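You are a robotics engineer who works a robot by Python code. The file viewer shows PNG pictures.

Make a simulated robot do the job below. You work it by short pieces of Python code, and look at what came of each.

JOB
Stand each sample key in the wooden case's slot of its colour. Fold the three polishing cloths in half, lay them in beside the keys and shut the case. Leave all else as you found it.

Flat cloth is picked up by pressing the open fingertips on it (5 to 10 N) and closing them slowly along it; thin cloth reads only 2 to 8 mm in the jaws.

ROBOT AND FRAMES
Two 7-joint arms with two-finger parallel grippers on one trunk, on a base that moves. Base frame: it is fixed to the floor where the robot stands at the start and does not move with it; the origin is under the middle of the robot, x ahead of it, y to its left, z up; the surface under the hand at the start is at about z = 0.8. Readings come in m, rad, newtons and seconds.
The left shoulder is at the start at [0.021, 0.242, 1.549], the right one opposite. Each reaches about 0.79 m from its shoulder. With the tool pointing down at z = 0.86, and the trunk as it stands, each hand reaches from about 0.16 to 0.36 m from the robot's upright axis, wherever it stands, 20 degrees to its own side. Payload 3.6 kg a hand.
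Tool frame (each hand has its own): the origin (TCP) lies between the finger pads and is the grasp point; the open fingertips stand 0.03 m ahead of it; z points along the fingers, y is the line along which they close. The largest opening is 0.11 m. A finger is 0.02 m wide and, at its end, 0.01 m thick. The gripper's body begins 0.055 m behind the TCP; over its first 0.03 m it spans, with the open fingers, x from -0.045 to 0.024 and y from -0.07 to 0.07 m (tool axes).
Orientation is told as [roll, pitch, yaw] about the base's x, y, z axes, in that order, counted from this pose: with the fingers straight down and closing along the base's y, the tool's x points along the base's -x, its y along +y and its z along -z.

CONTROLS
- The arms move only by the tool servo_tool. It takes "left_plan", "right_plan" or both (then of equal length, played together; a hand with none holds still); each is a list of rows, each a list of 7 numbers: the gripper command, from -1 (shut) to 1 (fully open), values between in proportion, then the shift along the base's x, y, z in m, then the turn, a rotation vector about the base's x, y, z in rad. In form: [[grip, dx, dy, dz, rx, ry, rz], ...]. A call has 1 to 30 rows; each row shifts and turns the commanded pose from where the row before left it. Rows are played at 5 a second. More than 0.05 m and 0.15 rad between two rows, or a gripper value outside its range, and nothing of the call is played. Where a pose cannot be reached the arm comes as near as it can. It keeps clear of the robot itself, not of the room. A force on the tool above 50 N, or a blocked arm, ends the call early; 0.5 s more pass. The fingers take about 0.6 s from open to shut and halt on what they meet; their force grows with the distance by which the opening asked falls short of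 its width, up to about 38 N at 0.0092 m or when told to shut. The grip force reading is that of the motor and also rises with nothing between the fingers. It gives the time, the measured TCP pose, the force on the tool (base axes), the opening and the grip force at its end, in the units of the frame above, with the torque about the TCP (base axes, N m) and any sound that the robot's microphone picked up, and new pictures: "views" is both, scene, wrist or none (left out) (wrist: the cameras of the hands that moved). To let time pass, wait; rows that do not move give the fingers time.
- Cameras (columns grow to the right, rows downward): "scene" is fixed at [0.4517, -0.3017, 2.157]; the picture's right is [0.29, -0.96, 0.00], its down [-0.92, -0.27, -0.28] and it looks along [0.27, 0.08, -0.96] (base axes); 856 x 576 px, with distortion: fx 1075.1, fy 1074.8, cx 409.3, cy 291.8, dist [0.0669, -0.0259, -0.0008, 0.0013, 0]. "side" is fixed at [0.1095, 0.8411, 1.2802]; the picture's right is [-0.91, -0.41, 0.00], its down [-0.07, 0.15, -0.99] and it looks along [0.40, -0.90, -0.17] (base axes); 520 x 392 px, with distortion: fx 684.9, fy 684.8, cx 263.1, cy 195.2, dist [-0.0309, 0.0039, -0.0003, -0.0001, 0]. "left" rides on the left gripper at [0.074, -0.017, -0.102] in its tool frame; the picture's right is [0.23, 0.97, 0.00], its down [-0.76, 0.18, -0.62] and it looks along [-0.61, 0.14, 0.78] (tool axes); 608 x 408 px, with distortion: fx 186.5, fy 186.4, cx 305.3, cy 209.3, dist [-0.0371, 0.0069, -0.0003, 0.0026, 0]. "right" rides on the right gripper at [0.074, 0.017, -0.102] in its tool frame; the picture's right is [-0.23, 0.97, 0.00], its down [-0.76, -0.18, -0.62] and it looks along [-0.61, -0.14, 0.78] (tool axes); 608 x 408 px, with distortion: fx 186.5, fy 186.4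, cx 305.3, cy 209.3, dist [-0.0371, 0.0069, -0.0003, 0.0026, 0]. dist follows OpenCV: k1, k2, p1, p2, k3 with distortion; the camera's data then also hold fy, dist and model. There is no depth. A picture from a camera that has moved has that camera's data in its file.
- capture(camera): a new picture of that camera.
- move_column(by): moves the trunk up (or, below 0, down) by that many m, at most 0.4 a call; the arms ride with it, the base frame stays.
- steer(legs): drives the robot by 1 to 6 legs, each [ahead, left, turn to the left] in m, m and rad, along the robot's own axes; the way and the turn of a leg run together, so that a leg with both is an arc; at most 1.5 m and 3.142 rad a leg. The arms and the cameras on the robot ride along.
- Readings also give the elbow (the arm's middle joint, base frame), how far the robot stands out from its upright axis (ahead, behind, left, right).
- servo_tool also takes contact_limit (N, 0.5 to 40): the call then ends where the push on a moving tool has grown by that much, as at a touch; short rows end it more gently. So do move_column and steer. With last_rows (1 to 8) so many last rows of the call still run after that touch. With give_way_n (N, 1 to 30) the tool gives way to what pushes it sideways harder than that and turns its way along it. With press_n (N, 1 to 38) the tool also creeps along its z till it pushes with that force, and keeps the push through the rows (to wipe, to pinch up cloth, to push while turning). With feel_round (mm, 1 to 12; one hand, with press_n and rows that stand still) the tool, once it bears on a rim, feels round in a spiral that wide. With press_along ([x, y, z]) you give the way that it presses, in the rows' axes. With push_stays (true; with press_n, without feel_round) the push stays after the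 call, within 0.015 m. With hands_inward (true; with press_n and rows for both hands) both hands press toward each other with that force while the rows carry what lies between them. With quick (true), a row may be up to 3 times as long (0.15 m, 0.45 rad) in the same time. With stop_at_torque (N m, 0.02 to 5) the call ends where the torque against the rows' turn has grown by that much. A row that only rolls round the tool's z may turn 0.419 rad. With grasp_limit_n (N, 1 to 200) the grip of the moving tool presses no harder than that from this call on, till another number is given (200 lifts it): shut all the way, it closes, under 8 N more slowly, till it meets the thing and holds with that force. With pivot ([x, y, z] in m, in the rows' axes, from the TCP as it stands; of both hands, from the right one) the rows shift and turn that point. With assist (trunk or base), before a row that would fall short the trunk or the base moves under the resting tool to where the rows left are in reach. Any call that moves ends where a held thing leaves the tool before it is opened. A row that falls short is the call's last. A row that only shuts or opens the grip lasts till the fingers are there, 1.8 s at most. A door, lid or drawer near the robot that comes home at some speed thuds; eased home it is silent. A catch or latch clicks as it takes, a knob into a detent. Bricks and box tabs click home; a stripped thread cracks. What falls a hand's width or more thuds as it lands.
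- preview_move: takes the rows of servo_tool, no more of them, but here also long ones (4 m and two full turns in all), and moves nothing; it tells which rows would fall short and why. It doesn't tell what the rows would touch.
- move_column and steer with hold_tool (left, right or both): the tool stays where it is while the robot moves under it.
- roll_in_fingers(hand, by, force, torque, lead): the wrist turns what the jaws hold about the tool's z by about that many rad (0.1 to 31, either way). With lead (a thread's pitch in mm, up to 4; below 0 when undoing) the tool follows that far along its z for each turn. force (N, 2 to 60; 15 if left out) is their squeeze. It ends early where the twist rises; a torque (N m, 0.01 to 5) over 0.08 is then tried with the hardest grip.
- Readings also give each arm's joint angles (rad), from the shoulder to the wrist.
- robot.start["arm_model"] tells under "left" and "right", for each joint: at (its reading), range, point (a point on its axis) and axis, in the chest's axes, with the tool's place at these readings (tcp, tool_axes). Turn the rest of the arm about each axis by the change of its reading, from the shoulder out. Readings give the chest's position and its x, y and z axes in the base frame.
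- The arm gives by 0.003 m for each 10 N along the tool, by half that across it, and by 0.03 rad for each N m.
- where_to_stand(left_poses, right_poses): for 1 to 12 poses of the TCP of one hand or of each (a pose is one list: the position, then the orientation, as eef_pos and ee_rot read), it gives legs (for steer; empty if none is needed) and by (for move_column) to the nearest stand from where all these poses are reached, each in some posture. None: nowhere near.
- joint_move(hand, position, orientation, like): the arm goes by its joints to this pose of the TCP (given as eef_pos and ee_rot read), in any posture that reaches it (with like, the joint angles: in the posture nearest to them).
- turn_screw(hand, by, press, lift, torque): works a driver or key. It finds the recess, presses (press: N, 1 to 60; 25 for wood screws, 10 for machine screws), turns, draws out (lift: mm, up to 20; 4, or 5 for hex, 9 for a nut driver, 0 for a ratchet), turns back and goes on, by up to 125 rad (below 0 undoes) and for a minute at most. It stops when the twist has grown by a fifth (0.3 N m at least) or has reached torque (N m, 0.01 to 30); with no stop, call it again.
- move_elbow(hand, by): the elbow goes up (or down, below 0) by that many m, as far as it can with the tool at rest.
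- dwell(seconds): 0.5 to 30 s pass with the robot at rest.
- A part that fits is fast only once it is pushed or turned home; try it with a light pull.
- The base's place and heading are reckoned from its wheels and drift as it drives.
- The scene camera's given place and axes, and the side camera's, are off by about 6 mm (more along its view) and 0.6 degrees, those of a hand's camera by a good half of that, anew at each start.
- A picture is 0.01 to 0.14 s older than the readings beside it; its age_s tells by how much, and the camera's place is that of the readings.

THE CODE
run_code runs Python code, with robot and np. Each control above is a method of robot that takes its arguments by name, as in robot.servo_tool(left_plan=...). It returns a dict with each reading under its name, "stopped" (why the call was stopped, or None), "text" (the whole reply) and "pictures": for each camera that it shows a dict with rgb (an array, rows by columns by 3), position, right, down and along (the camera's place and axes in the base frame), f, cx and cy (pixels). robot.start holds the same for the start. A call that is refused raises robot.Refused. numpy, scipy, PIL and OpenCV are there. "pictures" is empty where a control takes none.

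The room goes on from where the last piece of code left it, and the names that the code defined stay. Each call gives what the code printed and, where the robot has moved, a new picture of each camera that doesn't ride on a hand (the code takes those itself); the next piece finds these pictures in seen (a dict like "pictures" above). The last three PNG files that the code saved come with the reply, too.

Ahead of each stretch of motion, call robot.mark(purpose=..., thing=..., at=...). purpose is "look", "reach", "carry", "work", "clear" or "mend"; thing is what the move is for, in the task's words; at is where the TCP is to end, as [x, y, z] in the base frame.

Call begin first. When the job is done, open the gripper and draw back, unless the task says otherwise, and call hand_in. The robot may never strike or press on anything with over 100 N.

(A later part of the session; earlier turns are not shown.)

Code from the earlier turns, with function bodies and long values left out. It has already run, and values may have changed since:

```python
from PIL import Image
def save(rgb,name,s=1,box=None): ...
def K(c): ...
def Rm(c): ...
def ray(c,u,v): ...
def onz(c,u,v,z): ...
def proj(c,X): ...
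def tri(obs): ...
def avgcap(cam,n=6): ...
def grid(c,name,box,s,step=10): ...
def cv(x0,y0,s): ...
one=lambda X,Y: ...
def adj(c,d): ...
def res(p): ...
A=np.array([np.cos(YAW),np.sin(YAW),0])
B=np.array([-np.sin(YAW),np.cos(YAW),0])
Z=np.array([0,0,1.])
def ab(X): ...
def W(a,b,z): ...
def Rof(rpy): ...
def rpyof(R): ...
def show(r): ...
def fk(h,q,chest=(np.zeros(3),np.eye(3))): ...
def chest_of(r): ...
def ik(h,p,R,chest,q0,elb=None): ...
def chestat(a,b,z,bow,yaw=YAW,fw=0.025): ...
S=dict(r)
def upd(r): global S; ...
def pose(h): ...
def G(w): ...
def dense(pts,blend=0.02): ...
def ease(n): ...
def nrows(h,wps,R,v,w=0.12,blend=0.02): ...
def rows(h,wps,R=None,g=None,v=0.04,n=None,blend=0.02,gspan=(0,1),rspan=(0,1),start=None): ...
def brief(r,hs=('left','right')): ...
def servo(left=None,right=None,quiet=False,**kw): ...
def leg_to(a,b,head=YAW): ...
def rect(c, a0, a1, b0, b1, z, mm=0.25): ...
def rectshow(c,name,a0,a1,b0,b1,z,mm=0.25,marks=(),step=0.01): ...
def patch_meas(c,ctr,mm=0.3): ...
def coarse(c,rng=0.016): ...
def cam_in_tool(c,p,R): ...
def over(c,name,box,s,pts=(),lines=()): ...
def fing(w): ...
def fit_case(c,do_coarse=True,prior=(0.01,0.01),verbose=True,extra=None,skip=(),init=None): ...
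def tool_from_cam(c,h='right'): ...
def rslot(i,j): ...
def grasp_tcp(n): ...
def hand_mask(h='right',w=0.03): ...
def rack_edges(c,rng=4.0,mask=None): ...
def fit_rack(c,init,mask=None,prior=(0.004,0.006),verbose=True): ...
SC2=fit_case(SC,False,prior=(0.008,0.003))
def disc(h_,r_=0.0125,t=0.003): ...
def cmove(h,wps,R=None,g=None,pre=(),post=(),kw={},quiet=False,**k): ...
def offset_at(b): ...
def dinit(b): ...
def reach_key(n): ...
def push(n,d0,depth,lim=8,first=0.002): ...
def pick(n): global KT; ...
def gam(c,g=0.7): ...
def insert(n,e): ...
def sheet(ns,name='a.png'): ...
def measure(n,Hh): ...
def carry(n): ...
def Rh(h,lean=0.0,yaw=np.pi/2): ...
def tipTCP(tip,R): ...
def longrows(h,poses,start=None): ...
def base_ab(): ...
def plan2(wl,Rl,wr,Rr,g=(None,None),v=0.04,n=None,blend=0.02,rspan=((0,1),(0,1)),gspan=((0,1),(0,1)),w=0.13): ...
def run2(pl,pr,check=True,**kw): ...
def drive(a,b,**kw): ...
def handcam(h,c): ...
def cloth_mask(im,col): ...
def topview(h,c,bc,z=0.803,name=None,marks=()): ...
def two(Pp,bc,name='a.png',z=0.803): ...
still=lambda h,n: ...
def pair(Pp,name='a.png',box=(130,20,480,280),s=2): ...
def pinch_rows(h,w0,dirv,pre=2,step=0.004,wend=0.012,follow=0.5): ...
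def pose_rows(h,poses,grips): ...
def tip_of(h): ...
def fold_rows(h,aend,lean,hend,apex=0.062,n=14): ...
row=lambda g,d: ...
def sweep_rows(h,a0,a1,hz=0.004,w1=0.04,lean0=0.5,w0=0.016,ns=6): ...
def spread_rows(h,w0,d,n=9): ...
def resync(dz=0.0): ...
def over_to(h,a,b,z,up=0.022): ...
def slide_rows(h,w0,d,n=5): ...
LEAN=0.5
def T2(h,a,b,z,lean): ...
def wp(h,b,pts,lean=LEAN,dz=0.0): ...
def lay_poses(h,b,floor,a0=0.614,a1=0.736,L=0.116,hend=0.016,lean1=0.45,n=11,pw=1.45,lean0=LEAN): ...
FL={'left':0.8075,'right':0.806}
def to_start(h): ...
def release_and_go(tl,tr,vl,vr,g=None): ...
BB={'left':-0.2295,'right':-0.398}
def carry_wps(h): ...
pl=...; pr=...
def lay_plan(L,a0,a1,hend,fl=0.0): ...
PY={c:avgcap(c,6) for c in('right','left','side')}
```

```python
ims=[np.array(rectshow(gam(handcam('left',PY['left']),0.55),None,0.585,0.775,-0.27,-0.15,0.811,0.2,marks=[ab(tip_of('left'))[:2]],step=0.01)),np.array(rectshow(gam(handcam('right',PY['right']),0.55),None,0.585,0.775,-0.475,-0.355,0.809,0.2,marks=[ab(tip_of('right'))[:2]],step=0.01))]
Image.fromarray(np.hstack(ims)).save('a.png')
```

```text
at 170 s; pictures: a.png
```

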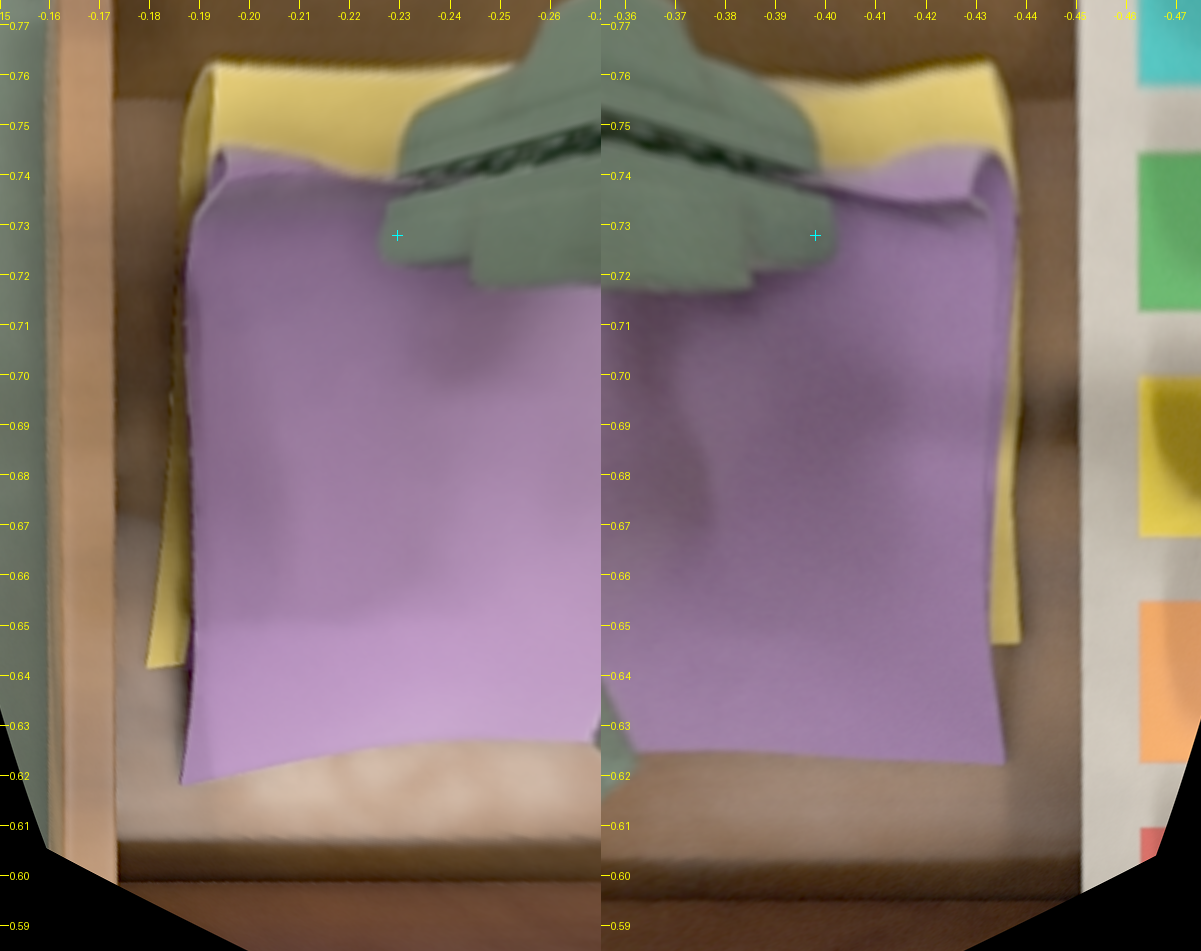

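```python
ba=base_ab(); sh=W(ba[0]-0.07,ba[1]+0.60,0)
tl=W(0.449,-0.684,0.872)+sh;tr=W(0.449,-0.853,0.871)+sh
pl,pr=release_and_go(tl,tr,W(0.56,-0.31,0.926),W(0.56,-0.478,0.925))
robot.mark(purpose="reach",thing="white polishing cloth",at=list(map(float,W(0.449,-0.853,0.83))))
r=run2(pl,pr)
assert r['stopped'] is None
drive(0.07,-0.60)
PY={c:avgcap(c,2) for c in('right','left','side','scene')}
two(PY,-0.77,'b.png',z=0.801)
rectshow(dict(SC2,rgb=gam(PY['scene'])['rgb']),'a.png',0.56,0.80,-0.60,-0.14,0.81,0.4,step=0.02)
grid(gam(PY['side'],0.8),'c.png',(130,265,290,365),8)
```

```text
t=173.9 stopped=None
 left: ab=[0.4486, -0.4002, 0.8707] rot=[0.004, 0.0, -1.433] F=[0.0, 0.1, -0.3] w=0.0329 gf=0.1
 right: ab=[0.4484, -0.5701, 0.8705] rot=[0.0, 0.002, 1.705] F=[0.4, 0.1, 0.6] w=0.0329 gf=0.0
  left joints allow a turn about the tool's z of: [3.491, -2.618]
  right joints allow a turn about the tool's z of: [2.967, -2.967]
 elbows [ 0.346 -0.131  1.025] [ 0.283 -0.801  1.118]
t=176.3 stopped=None
 left: ab=[0.4492, -0.6806, 0.8708] rot=[0.003, 0.0, -1.435] F=[-0.1, 0.2, 0.1] w=0.0329 gf=0.0
 right: ab=[0.4487, -0.85, 0.8708] rot=[0.0, 0.002, 1.705] F=[0.3, 0.2, 0.8] w=0.0329 gf=0.0
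base [ 0.07166441 -0.59864088] [0.151, -0.5837, 0.128]
at 176 s; pictures: scene, side, b.png, a.png, c.png
```

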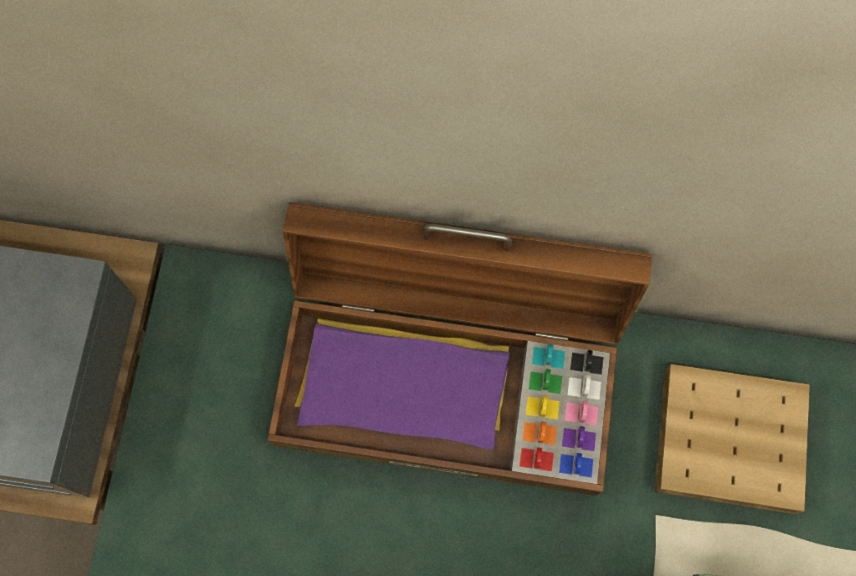

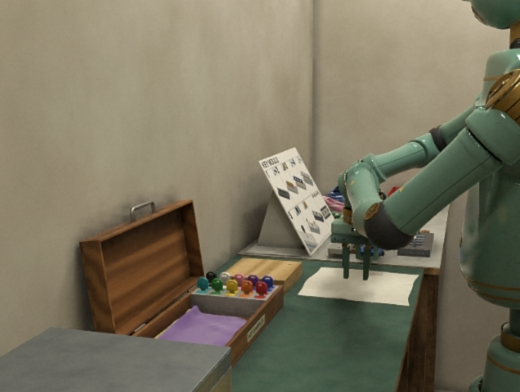

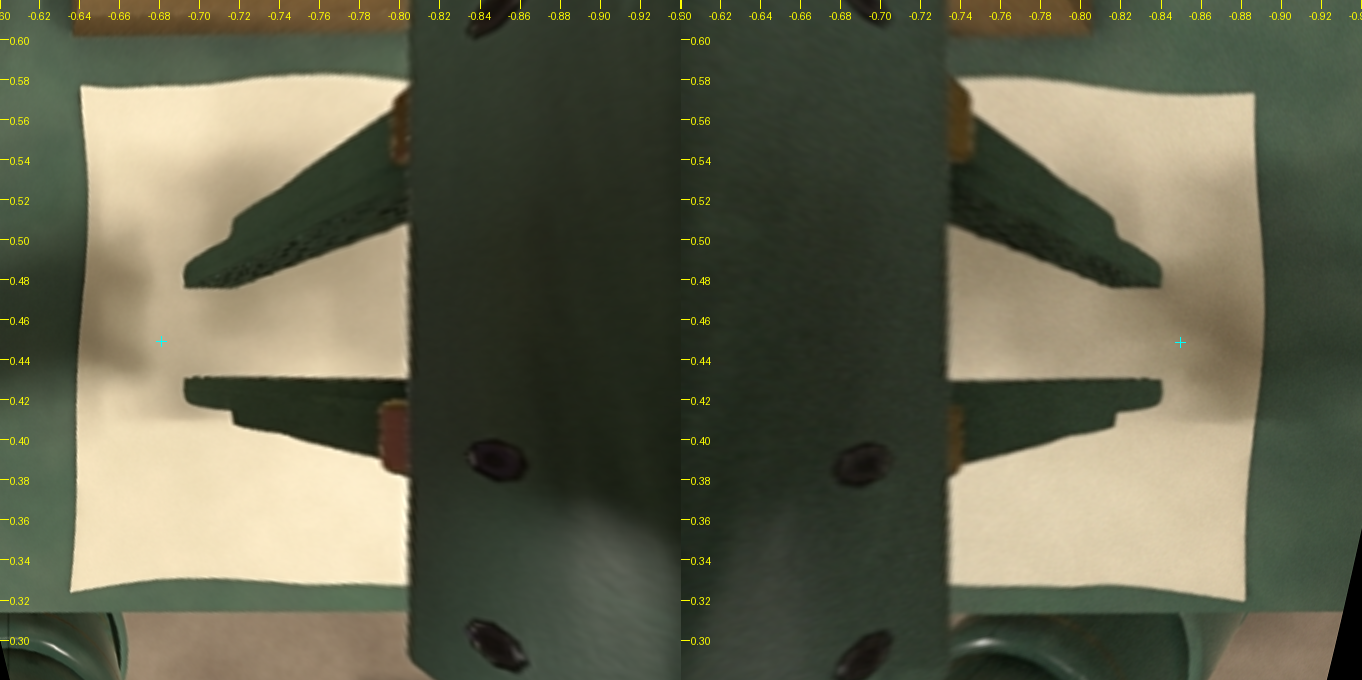

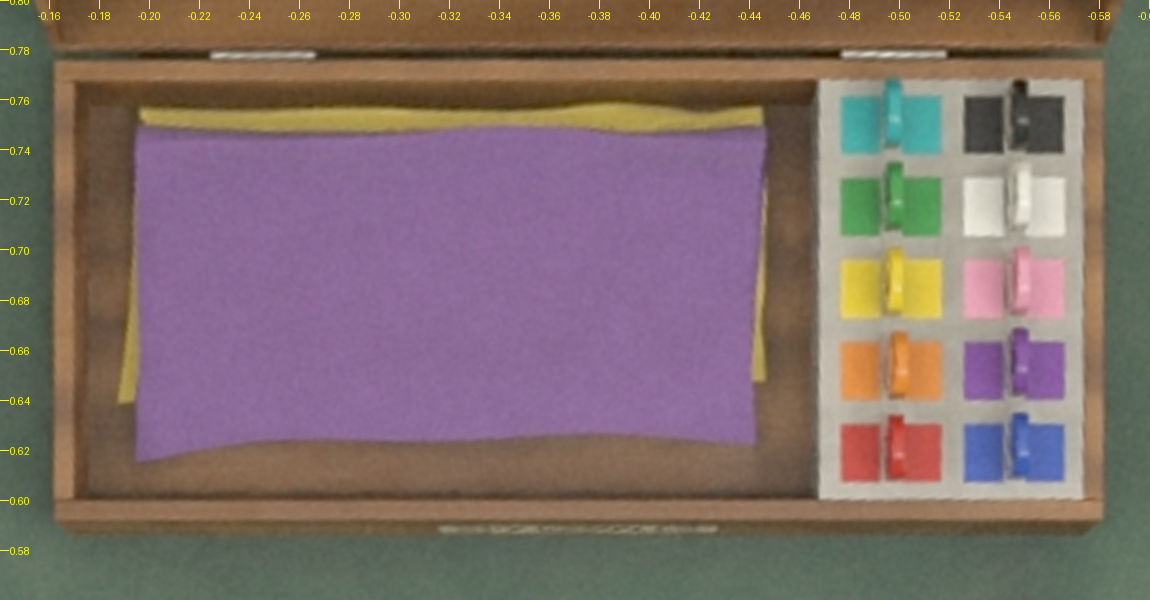

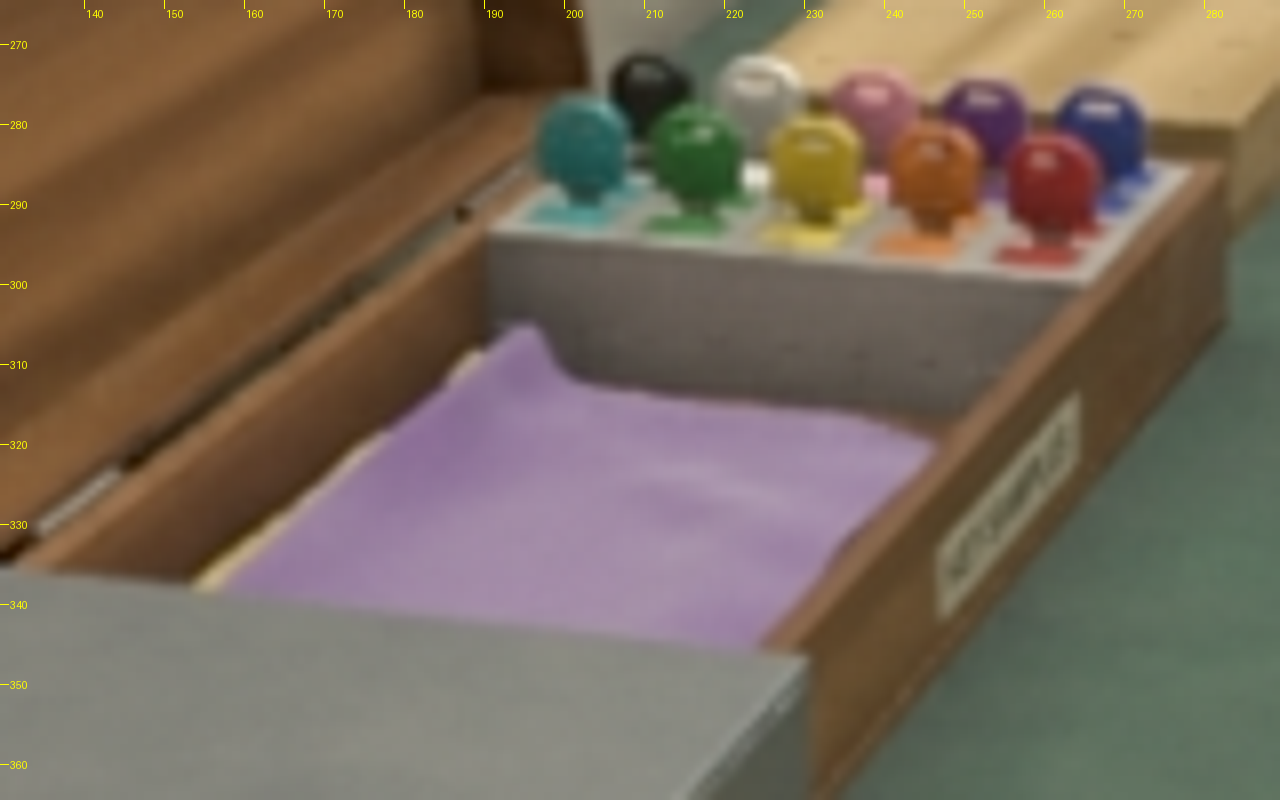

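```python
pl,pr=plan2([W(0.447,-0.6815,0.8335)],Rh('left'),[W(0.4435,-0.850,0.832)],Rh('right'),n=3)
r=run2(pl,pr,check=False)
robot.mark(purpose="work",thing="white polishing cloth",at=list(map(float,W(0.4435,-0.85,0.83))))
r=run2(pinch_rows('left',0.034,-A,pre=5,follow=0,wend=0.014),pinch_rows('right',0.034,-A,pre=5,follow=0,wend=0.014),check=False,press_n=7)
PY={c:avgcap(c,2) for c in('right','left')}
pair(PY,box=(170,70,440,250),s=2.6); two(PY,-0.77,'b.png',z=0.801)
```

```text
t=177.3 stopped=None
 left: ab=[0.4466, -0.6819, 0.8333] rot=[0.003, 0.002, -1.435] F=[0.1, 0.0, 0.3] w=0.0329 gf=0.2
 right: ab=[0.4437, -0.851, 0.8317] rot=[0.0, 0.002, 1.705] F=[0.1, 0.0, 0.6] w=0.0329 gf=0.1
  left joints allow a turn about the tool's z of: [3.316, -2.269]
  right joints allow a turn about the tool's z of: [2.967, -2.967]
 elbows [ 0.334 -0.414  1.015] [ 0.278 -1.075  1.1  ]
t=185.7 stopped=None
 left: ab=[0.4462, -0.6825, 0.8327] rot=[0.001, -0.002, -1.44] F=[0.1, -0.7, 7.7] w=0.0 gf=20.5
 right: ab=[0.4434, -0.8503, 0.8304] rot=[0.002, 0.002, 1.707] F=[-1.2, -1.0, 6.6] w=0.0077 gf=10.0
  left_mean force: [-0.23, 0.25, 6.82]
  right_mean force: [-0.85, -1.05, 6.77]
  left joints allow a turn about the tool's z of: [3.316, -2.269]
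  right joints allow a turn about the tool's z of: [2.967, -2.967]
 elbows [ 0.334 -0.414  1.015] [ 0.278 -1.074  1.099]
at 186 s; pictures: scene, side, a.png, b.png
```

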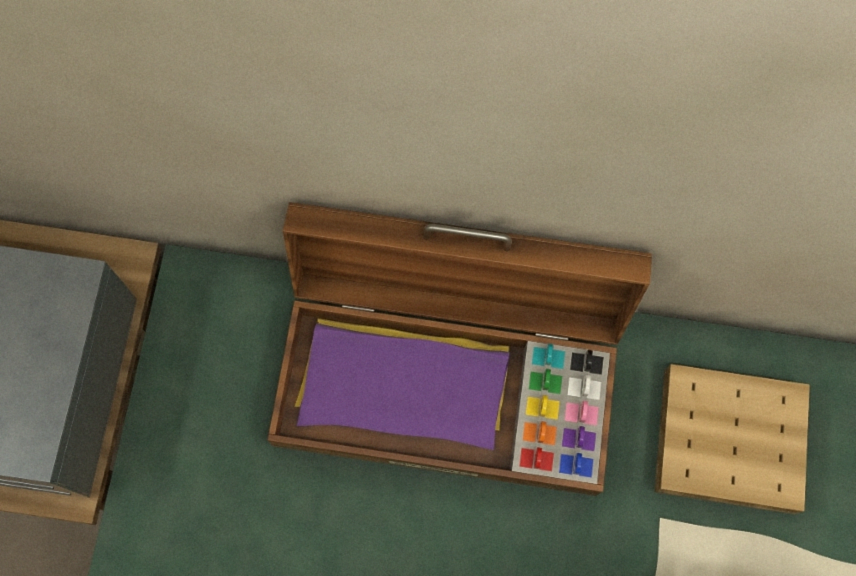

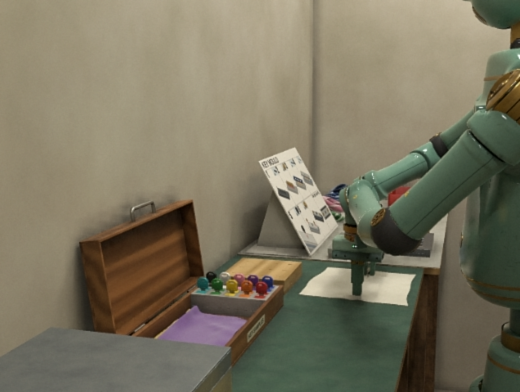

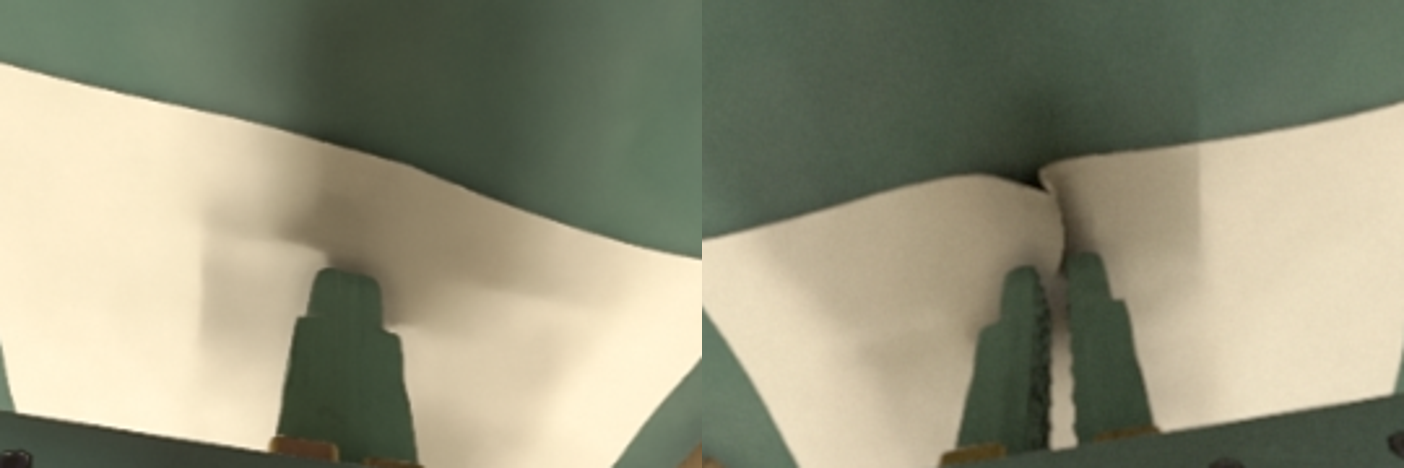

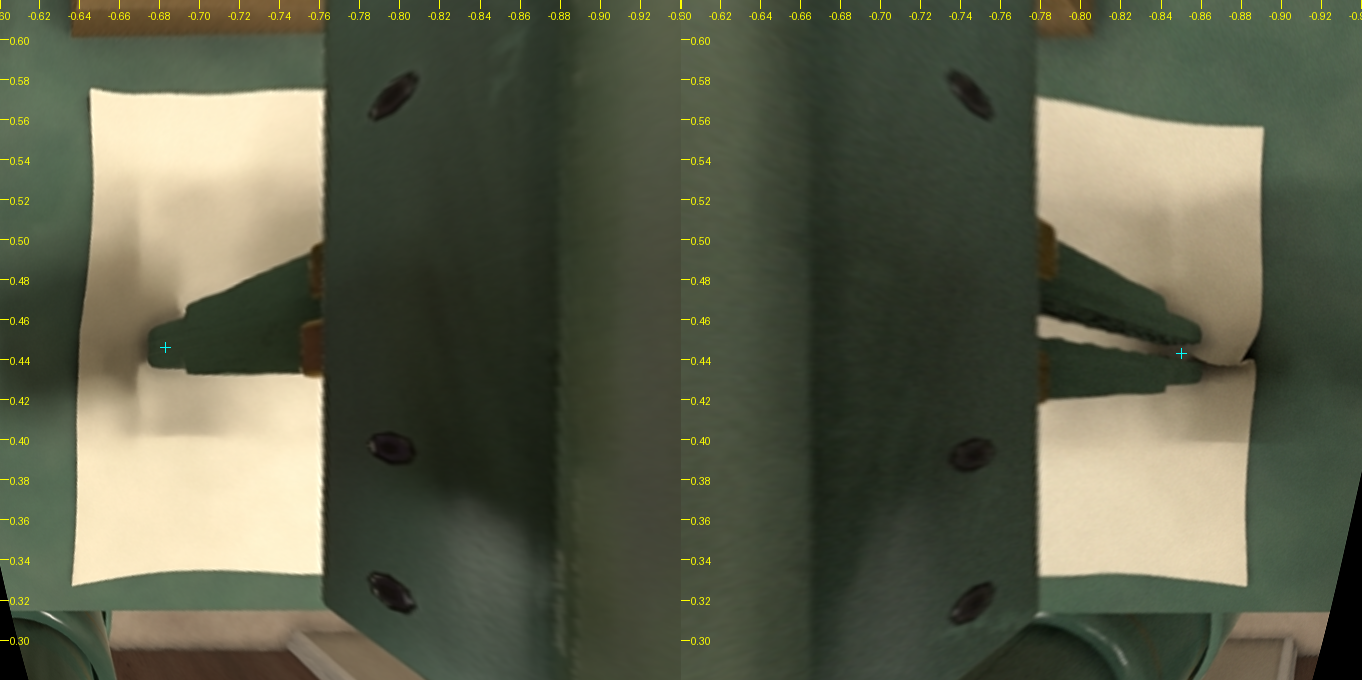

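```python
print(S['text'])
resync(-0.002)
robot.mark(purpose="mend",thing="white polishing cloth",at=list(map(float,W(0.448,-0.682,0.832))))
WL=0.044
pl=[row(-1,Z*0.006),row(G(WL),W(0.001,0,0.001)),row(G(WL),Z*0.0),row(G(WL),Z*-0.003)]
pr=[row(-1,Z*0)]*4
r=run2(pl,pr,check=False); T0=np.array(r['left_wrist_torque']);F0=np.array(r['left_contact_force']); print(T0)
r=servo(left=still('left',5),press_n=9); print(r['left_wrist_torque'],'tau_b',(np.array(r['left_wrist_torque'])-T0)@B,'F',ab(np.array(r['left_contact_force'])-F0)); print(r['right_gripper_width'],r['right_gripper_force'],r['right_contact_force'])
PY={c:avgcap(c,2) for c in('right','left')}
pair(PY,box=(170,70,440,250),s=2.6)
```

```text
t: 185.7
left_eef_pos: [0.5334, -0.6168, 0.8327]
left_ee_rot: [0.001, -0.002, -1.44]
left_contact_force: [0.1, -0.7, 7.7]
left_mean force: [-0.23, 0.25, 6.82]
left_wrist_torque: [-0.03, 0.01, 0.0]
left_gripper_width: 0.0
left_gripper_force: 20.5
left_joint angles: [0.812, -0.099, -1.237, 1.346, 1.335, -2.066, 0.361]
left_elbow: [0.3868, -0.3658, 1.015]
right_eef_pos: [0.553, -0.7834, 0.8304]
right_ee_rot: [0.002, 0.002, 1.707]
right_contact_force: [-1.2, -1.0, 6.6]
right_mean force: [-0.85, -1.05, 6.77]
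right_wrist_torque: [-0.01, 0.04, 0.04]
right_gripper_width: 0.0077
right_gripper_force: 10.0
right_joint angles: [0.885, 0.935, -1.347, 1.944, 1.47, -1.614, -0.07]
right_elbow: [0.4192, -1.0271, 1.0991]
left joints allow a turn about the tool's z of: [3.316, -2.269]
right joints allow a turn about the tool's z of: [2.967, -2.967]
trunk travel left (down, up): [-0.357, 0.406]
robot x, y, heading: [0.151, -0.5837, 0.128]
stands out: [0.43, 0.31, 0.3, 0.54]
chest position: [0.1859, -0.5781, 1.2438]
chest axes: [[0.986, 0.1327, -0.1007], [-0.1334, 0.9911, 0.0], [0.0998, 0.0135, 0.9949]]
t=186.8 stopped=None
 left: ab=[0.4478, -0.6814, 0.8342] rot=[0.0, 0.0, -1.431] F=[0.1, -0.1, -0.1] w=0.0441 gf=0.0
 right: ab=[0.4435, -0.8503, 0.8304] rot=[0.002, 0.0, 1.707] F=[-1.7, -1.1, 6.8] w=0.0077 gf=9.8
  left joints allow a turn about the tool's z of: [3.316, -2.269]
  right joints allow a turn about the tool's z of: [2.967, -2.967]
 elbows [ 0.336 -0.415  1.015] [ 0.278 -1.074  1.099]
[0.02 0.02 0.  ]
t=188.0 stopped=None
 left: ab=[0.4478, -0.6816, 0.833] rot=[-0.002, -0.002, -1.433] F=[-1.0, 2.8, 8.6] w=0.0441 gf=0.1
  left_mean force: [-0.82, 2.24, 8.37]
  right_mean force: [-1.02, -1.35, 6.38]
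  left joints allow a turn about the tool's z of: [3.316, -2.269]
[0.06, 0.1, 0.0] tau_b 0.07393886038155419 F [-0.70270088  3.02096201  8.7       ]
0.0077 10.1 [-0.8, -1.4, 6.4]
at 188 s; pictures: scene, side, a.png
```

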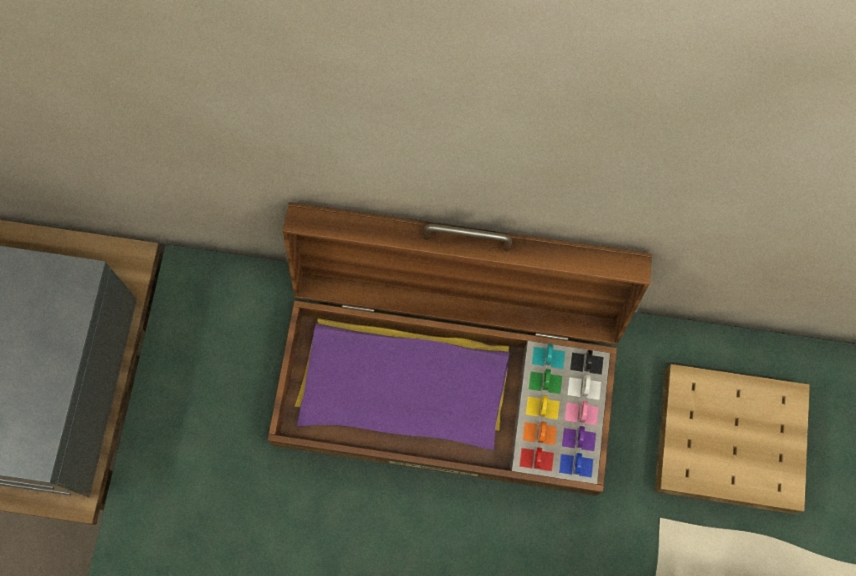

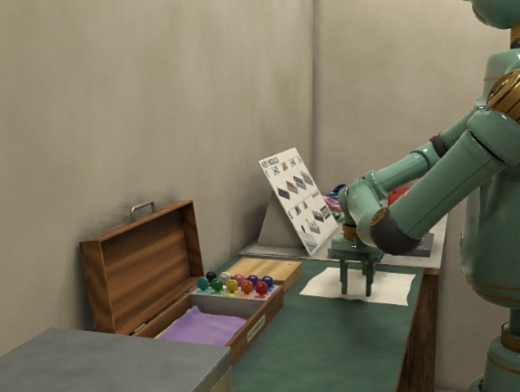

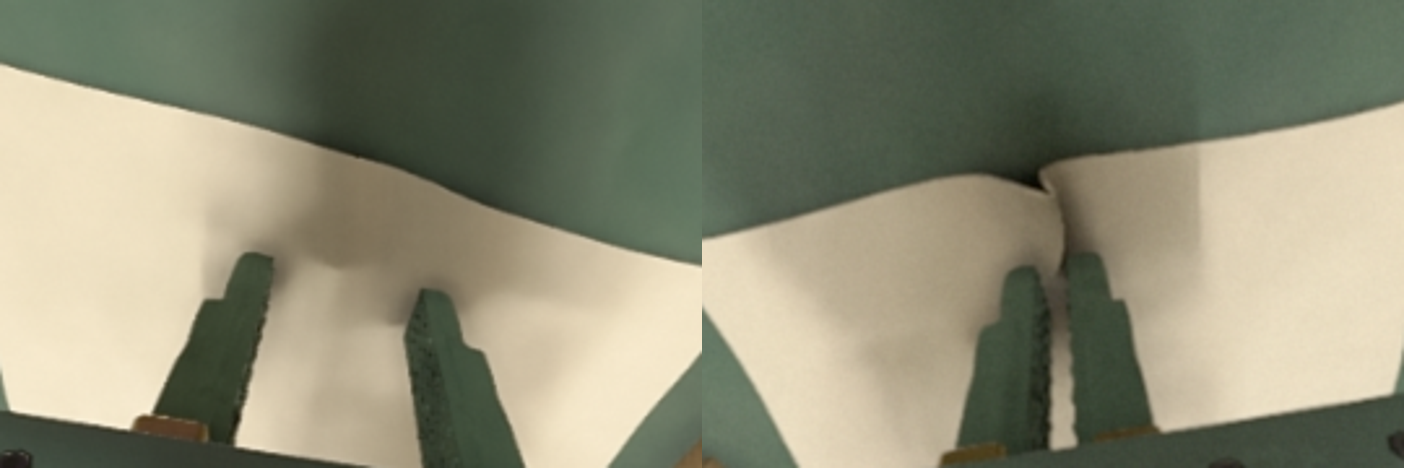

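```python
r=servo(left=pinch_rows('left',WL,-A,pre=0,follow=0.03),press_n=8)
print(r['right_gripper_width'],r['right_gripper_force'])
PY={c:avgcap(c,2) for c in('right','left')}
pair(PY,box=(170,70,440,250),s=2.6); two(PY,-0.77,'b.png',z=0.801)
```

```text
t=196.6 stopped=None
 left: ab=[0.4459, -0.6826, 0.8329] rot=[-0.002, -0.002, -1.439] F=[-1.9, -0.1, 7.9] w=0.0035 gf=5.4
  left joints allow a turn about the tool's z of: [3.316, -2.269]
0.0077 9.8
at 197 s; pictures: scene, side, a.png, b.png
```

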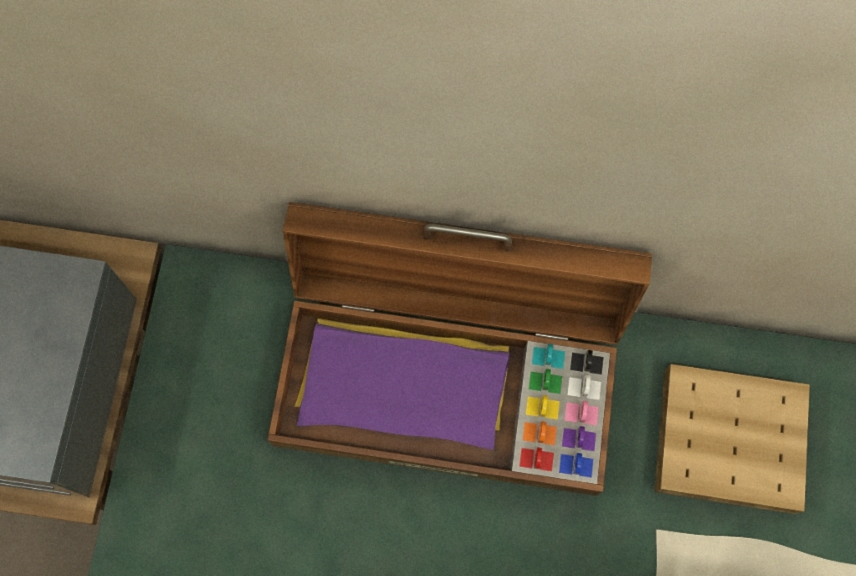

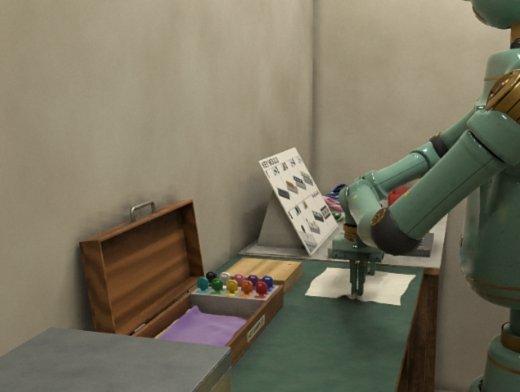

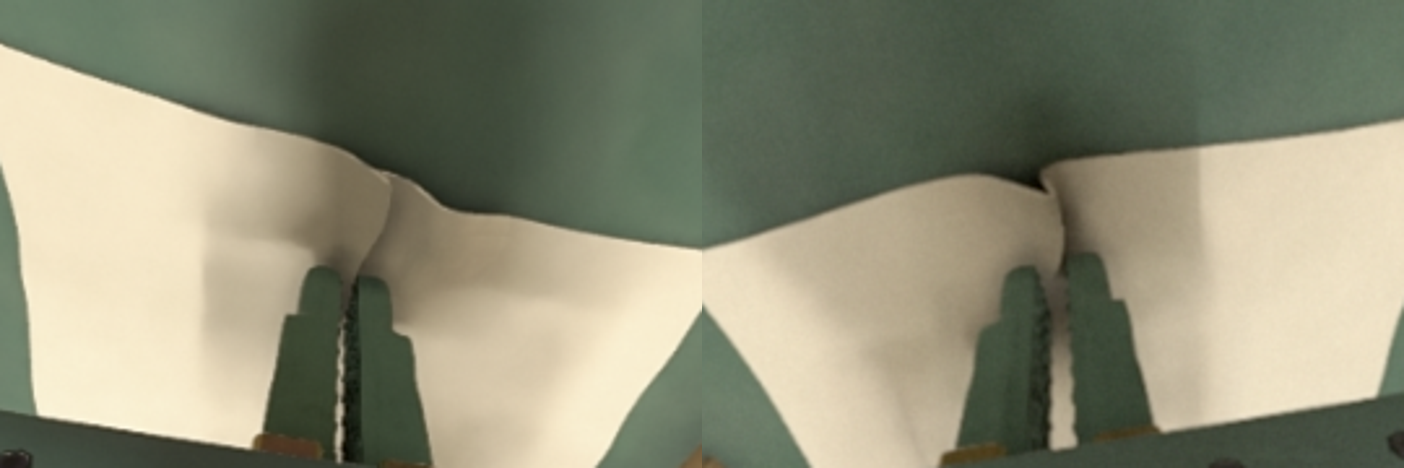

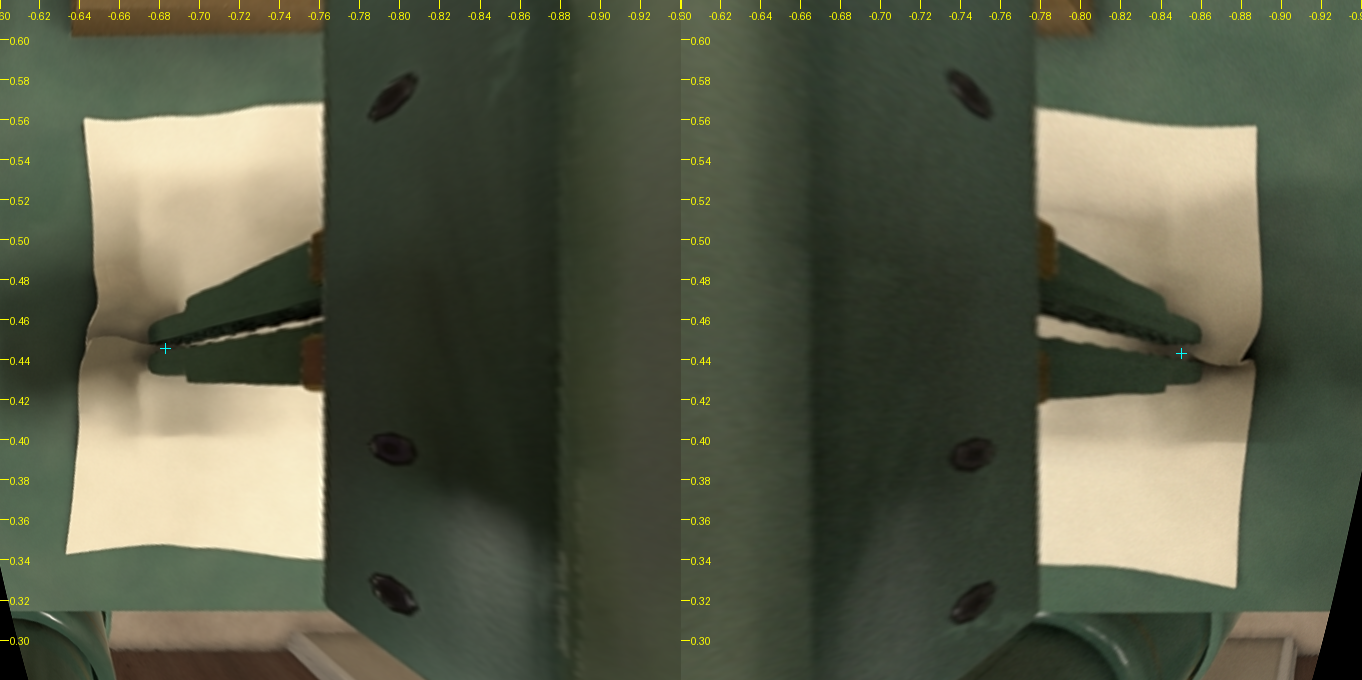

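```python
pl=[row(-1,Z*0.0018),row(-1,Z*0),row(-1,Z*0)]
pr=[row(-1,Z*0.0015),row(-1,Z*0),row(-1,Z*0)]
r=servo(pl,pr)
PY={c:avgcap(c,2) for c in('right','left')}
pair(PY,box=(170,70,440,250),s=2.6)
```

```text
t=197.3 stopped=None
 left: ab=[0.4459, -0.6826, 0.833] rot=[-0.004, -0.002, -1.439] F=[-1.9, -0.5, 5.6] w=0.0035 gf=4.7
 right: ab=[0.4434, -0.8502, 0.8305] rot=[0.002, 0.0, 1.707] F=[-0.7, -0.3, 3.7] w=0.0077 gf=9.4
  left_mean force: [-2.01, -0.43, 5.65]
  right_mean force: [-0.7, -0.5, 3.83]
  left joints allow a turn about the tool's z of: [3.316, -2.269]
  right joints allow a turn about the tool's z of: [2.967, -2.967]
at 197 s; pictures: scene, side, a.png
```

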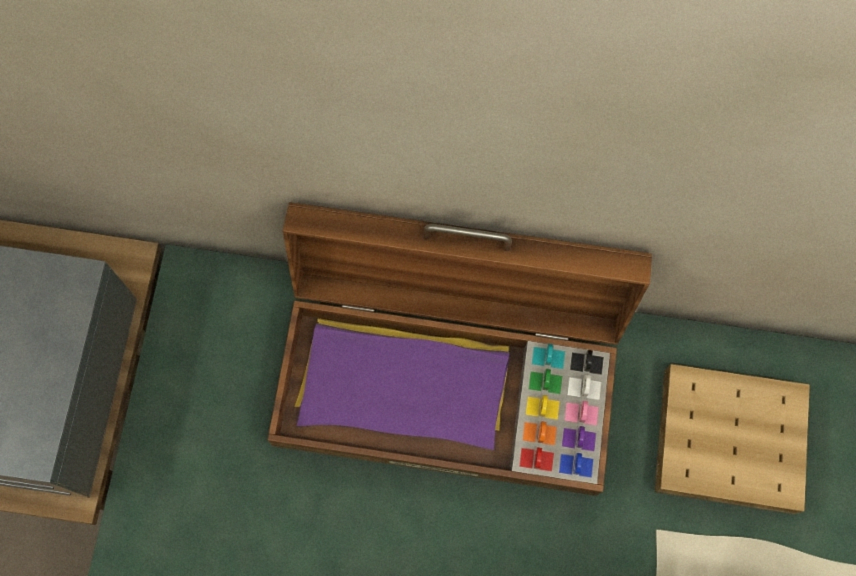

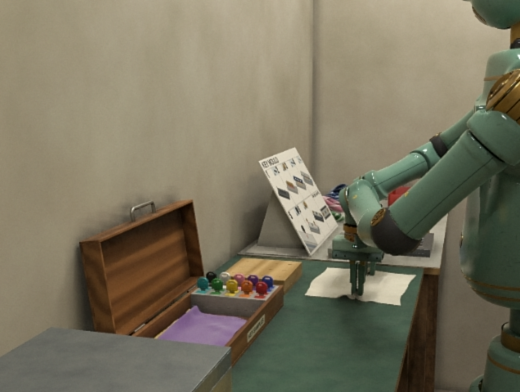

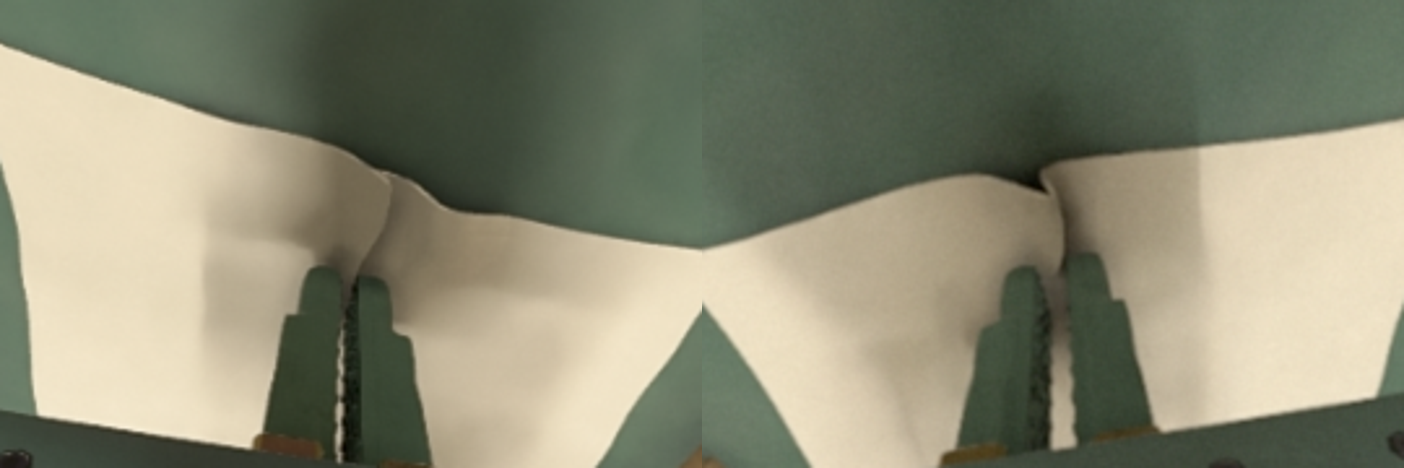

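```python
pl=[row(-1,Z*0.0036),row(-1,Z*0),row(-1,Z*0)]
pr=[row(-1,Z*0.0024),row(-1,Z*0),row(-1,Z*0)]
r=servo(pl,pr)
PY={c:avgcap(c,2) for c in('right','left')}
pair(PY,box=(240,120,370,220),s=5.4)
```

```text
t=198.0 stopped=None
 left: ab=[0.4471, -0.682, 0.8346] rot=[-0.002, -0.002, -1.439] F=[-0.1, -0.6, 0.0] w=0.0021 gf=37.9
 right: ab=[0.4436, -0.8499, 0.8319] rot=[0.002, -0.002, 1.707] F=[-1.6, 0.8, 2.5] w=0.0066 gf=6.1
  left_mean force: [0.05, -0.82, 0.13]
  right_mean force: [-1.45, 0.74, 2.41]
  left joints allow a turn about the tool's z of: [3.316, -2.269]
  right joints allow a turn about the tool's z of: [2.967, -2.967]
at 198 s; pictures: scene, side, a.png
```

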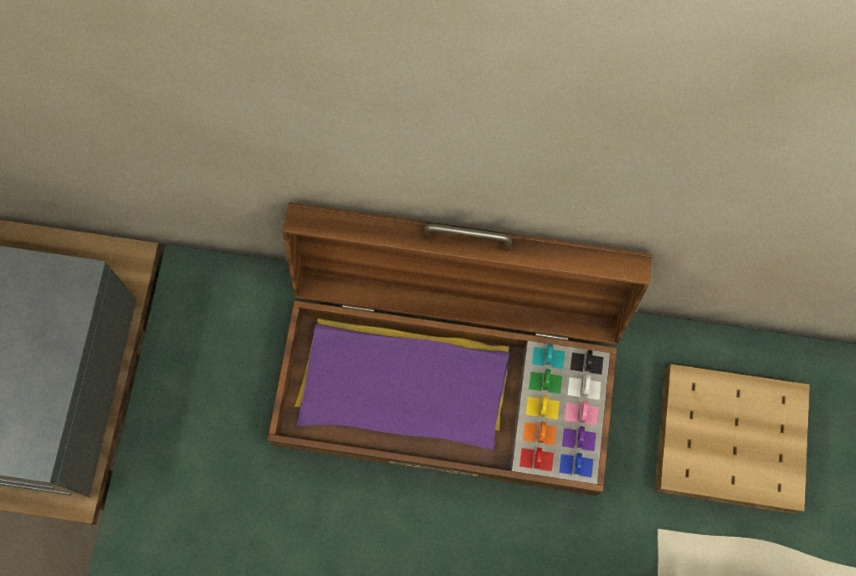

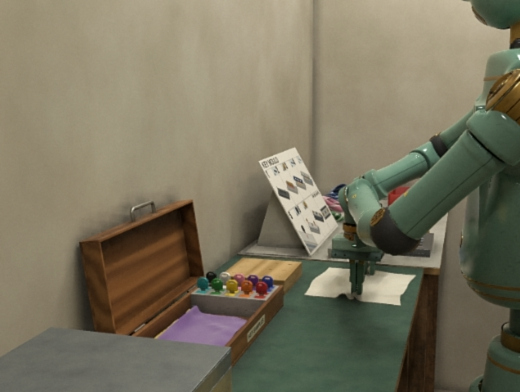

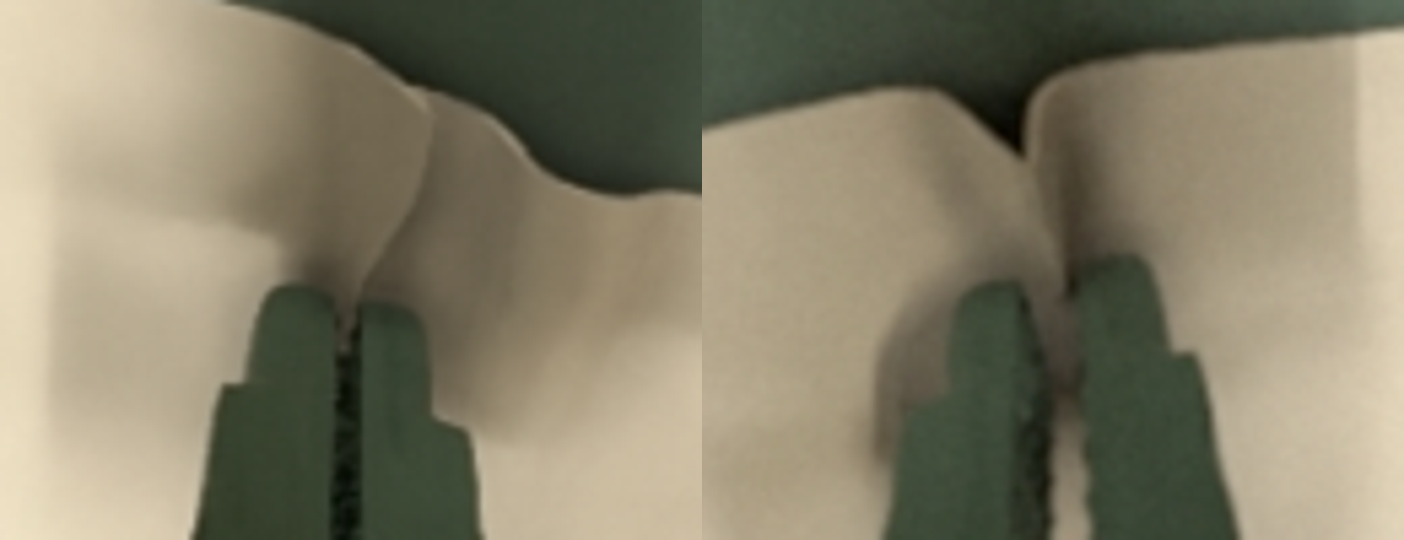

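```python
r=servo(right=[row(-1,Z*0.0014),row(-1,Z*0),row(-1,Z*0),row(-1,Z*0)])
PY={c:avgcap(c,2) for c in('right','left')}
pair(PY,box=(240,120,370,220),s=5.4); two(PY,-0.77,'b.png',z=0.801)
```

```text
t=199.1 stopped=None
 right: ab=[0.4439, -0.8498, 0.8346] rot=[0.002, -0.005, 1.705] F=[0.3, 2.3, 4.3] w=0.0018 gf=36.1
  left_mean force: [0.07, -1.2, 0.09]
  right_mean force: [-0.37, 1.88, 3.13]
  right joints allow a turn about the tool's z of: [2.967, -2.967]
at 199 s; pictures: scene, side, a.png, b.png
```

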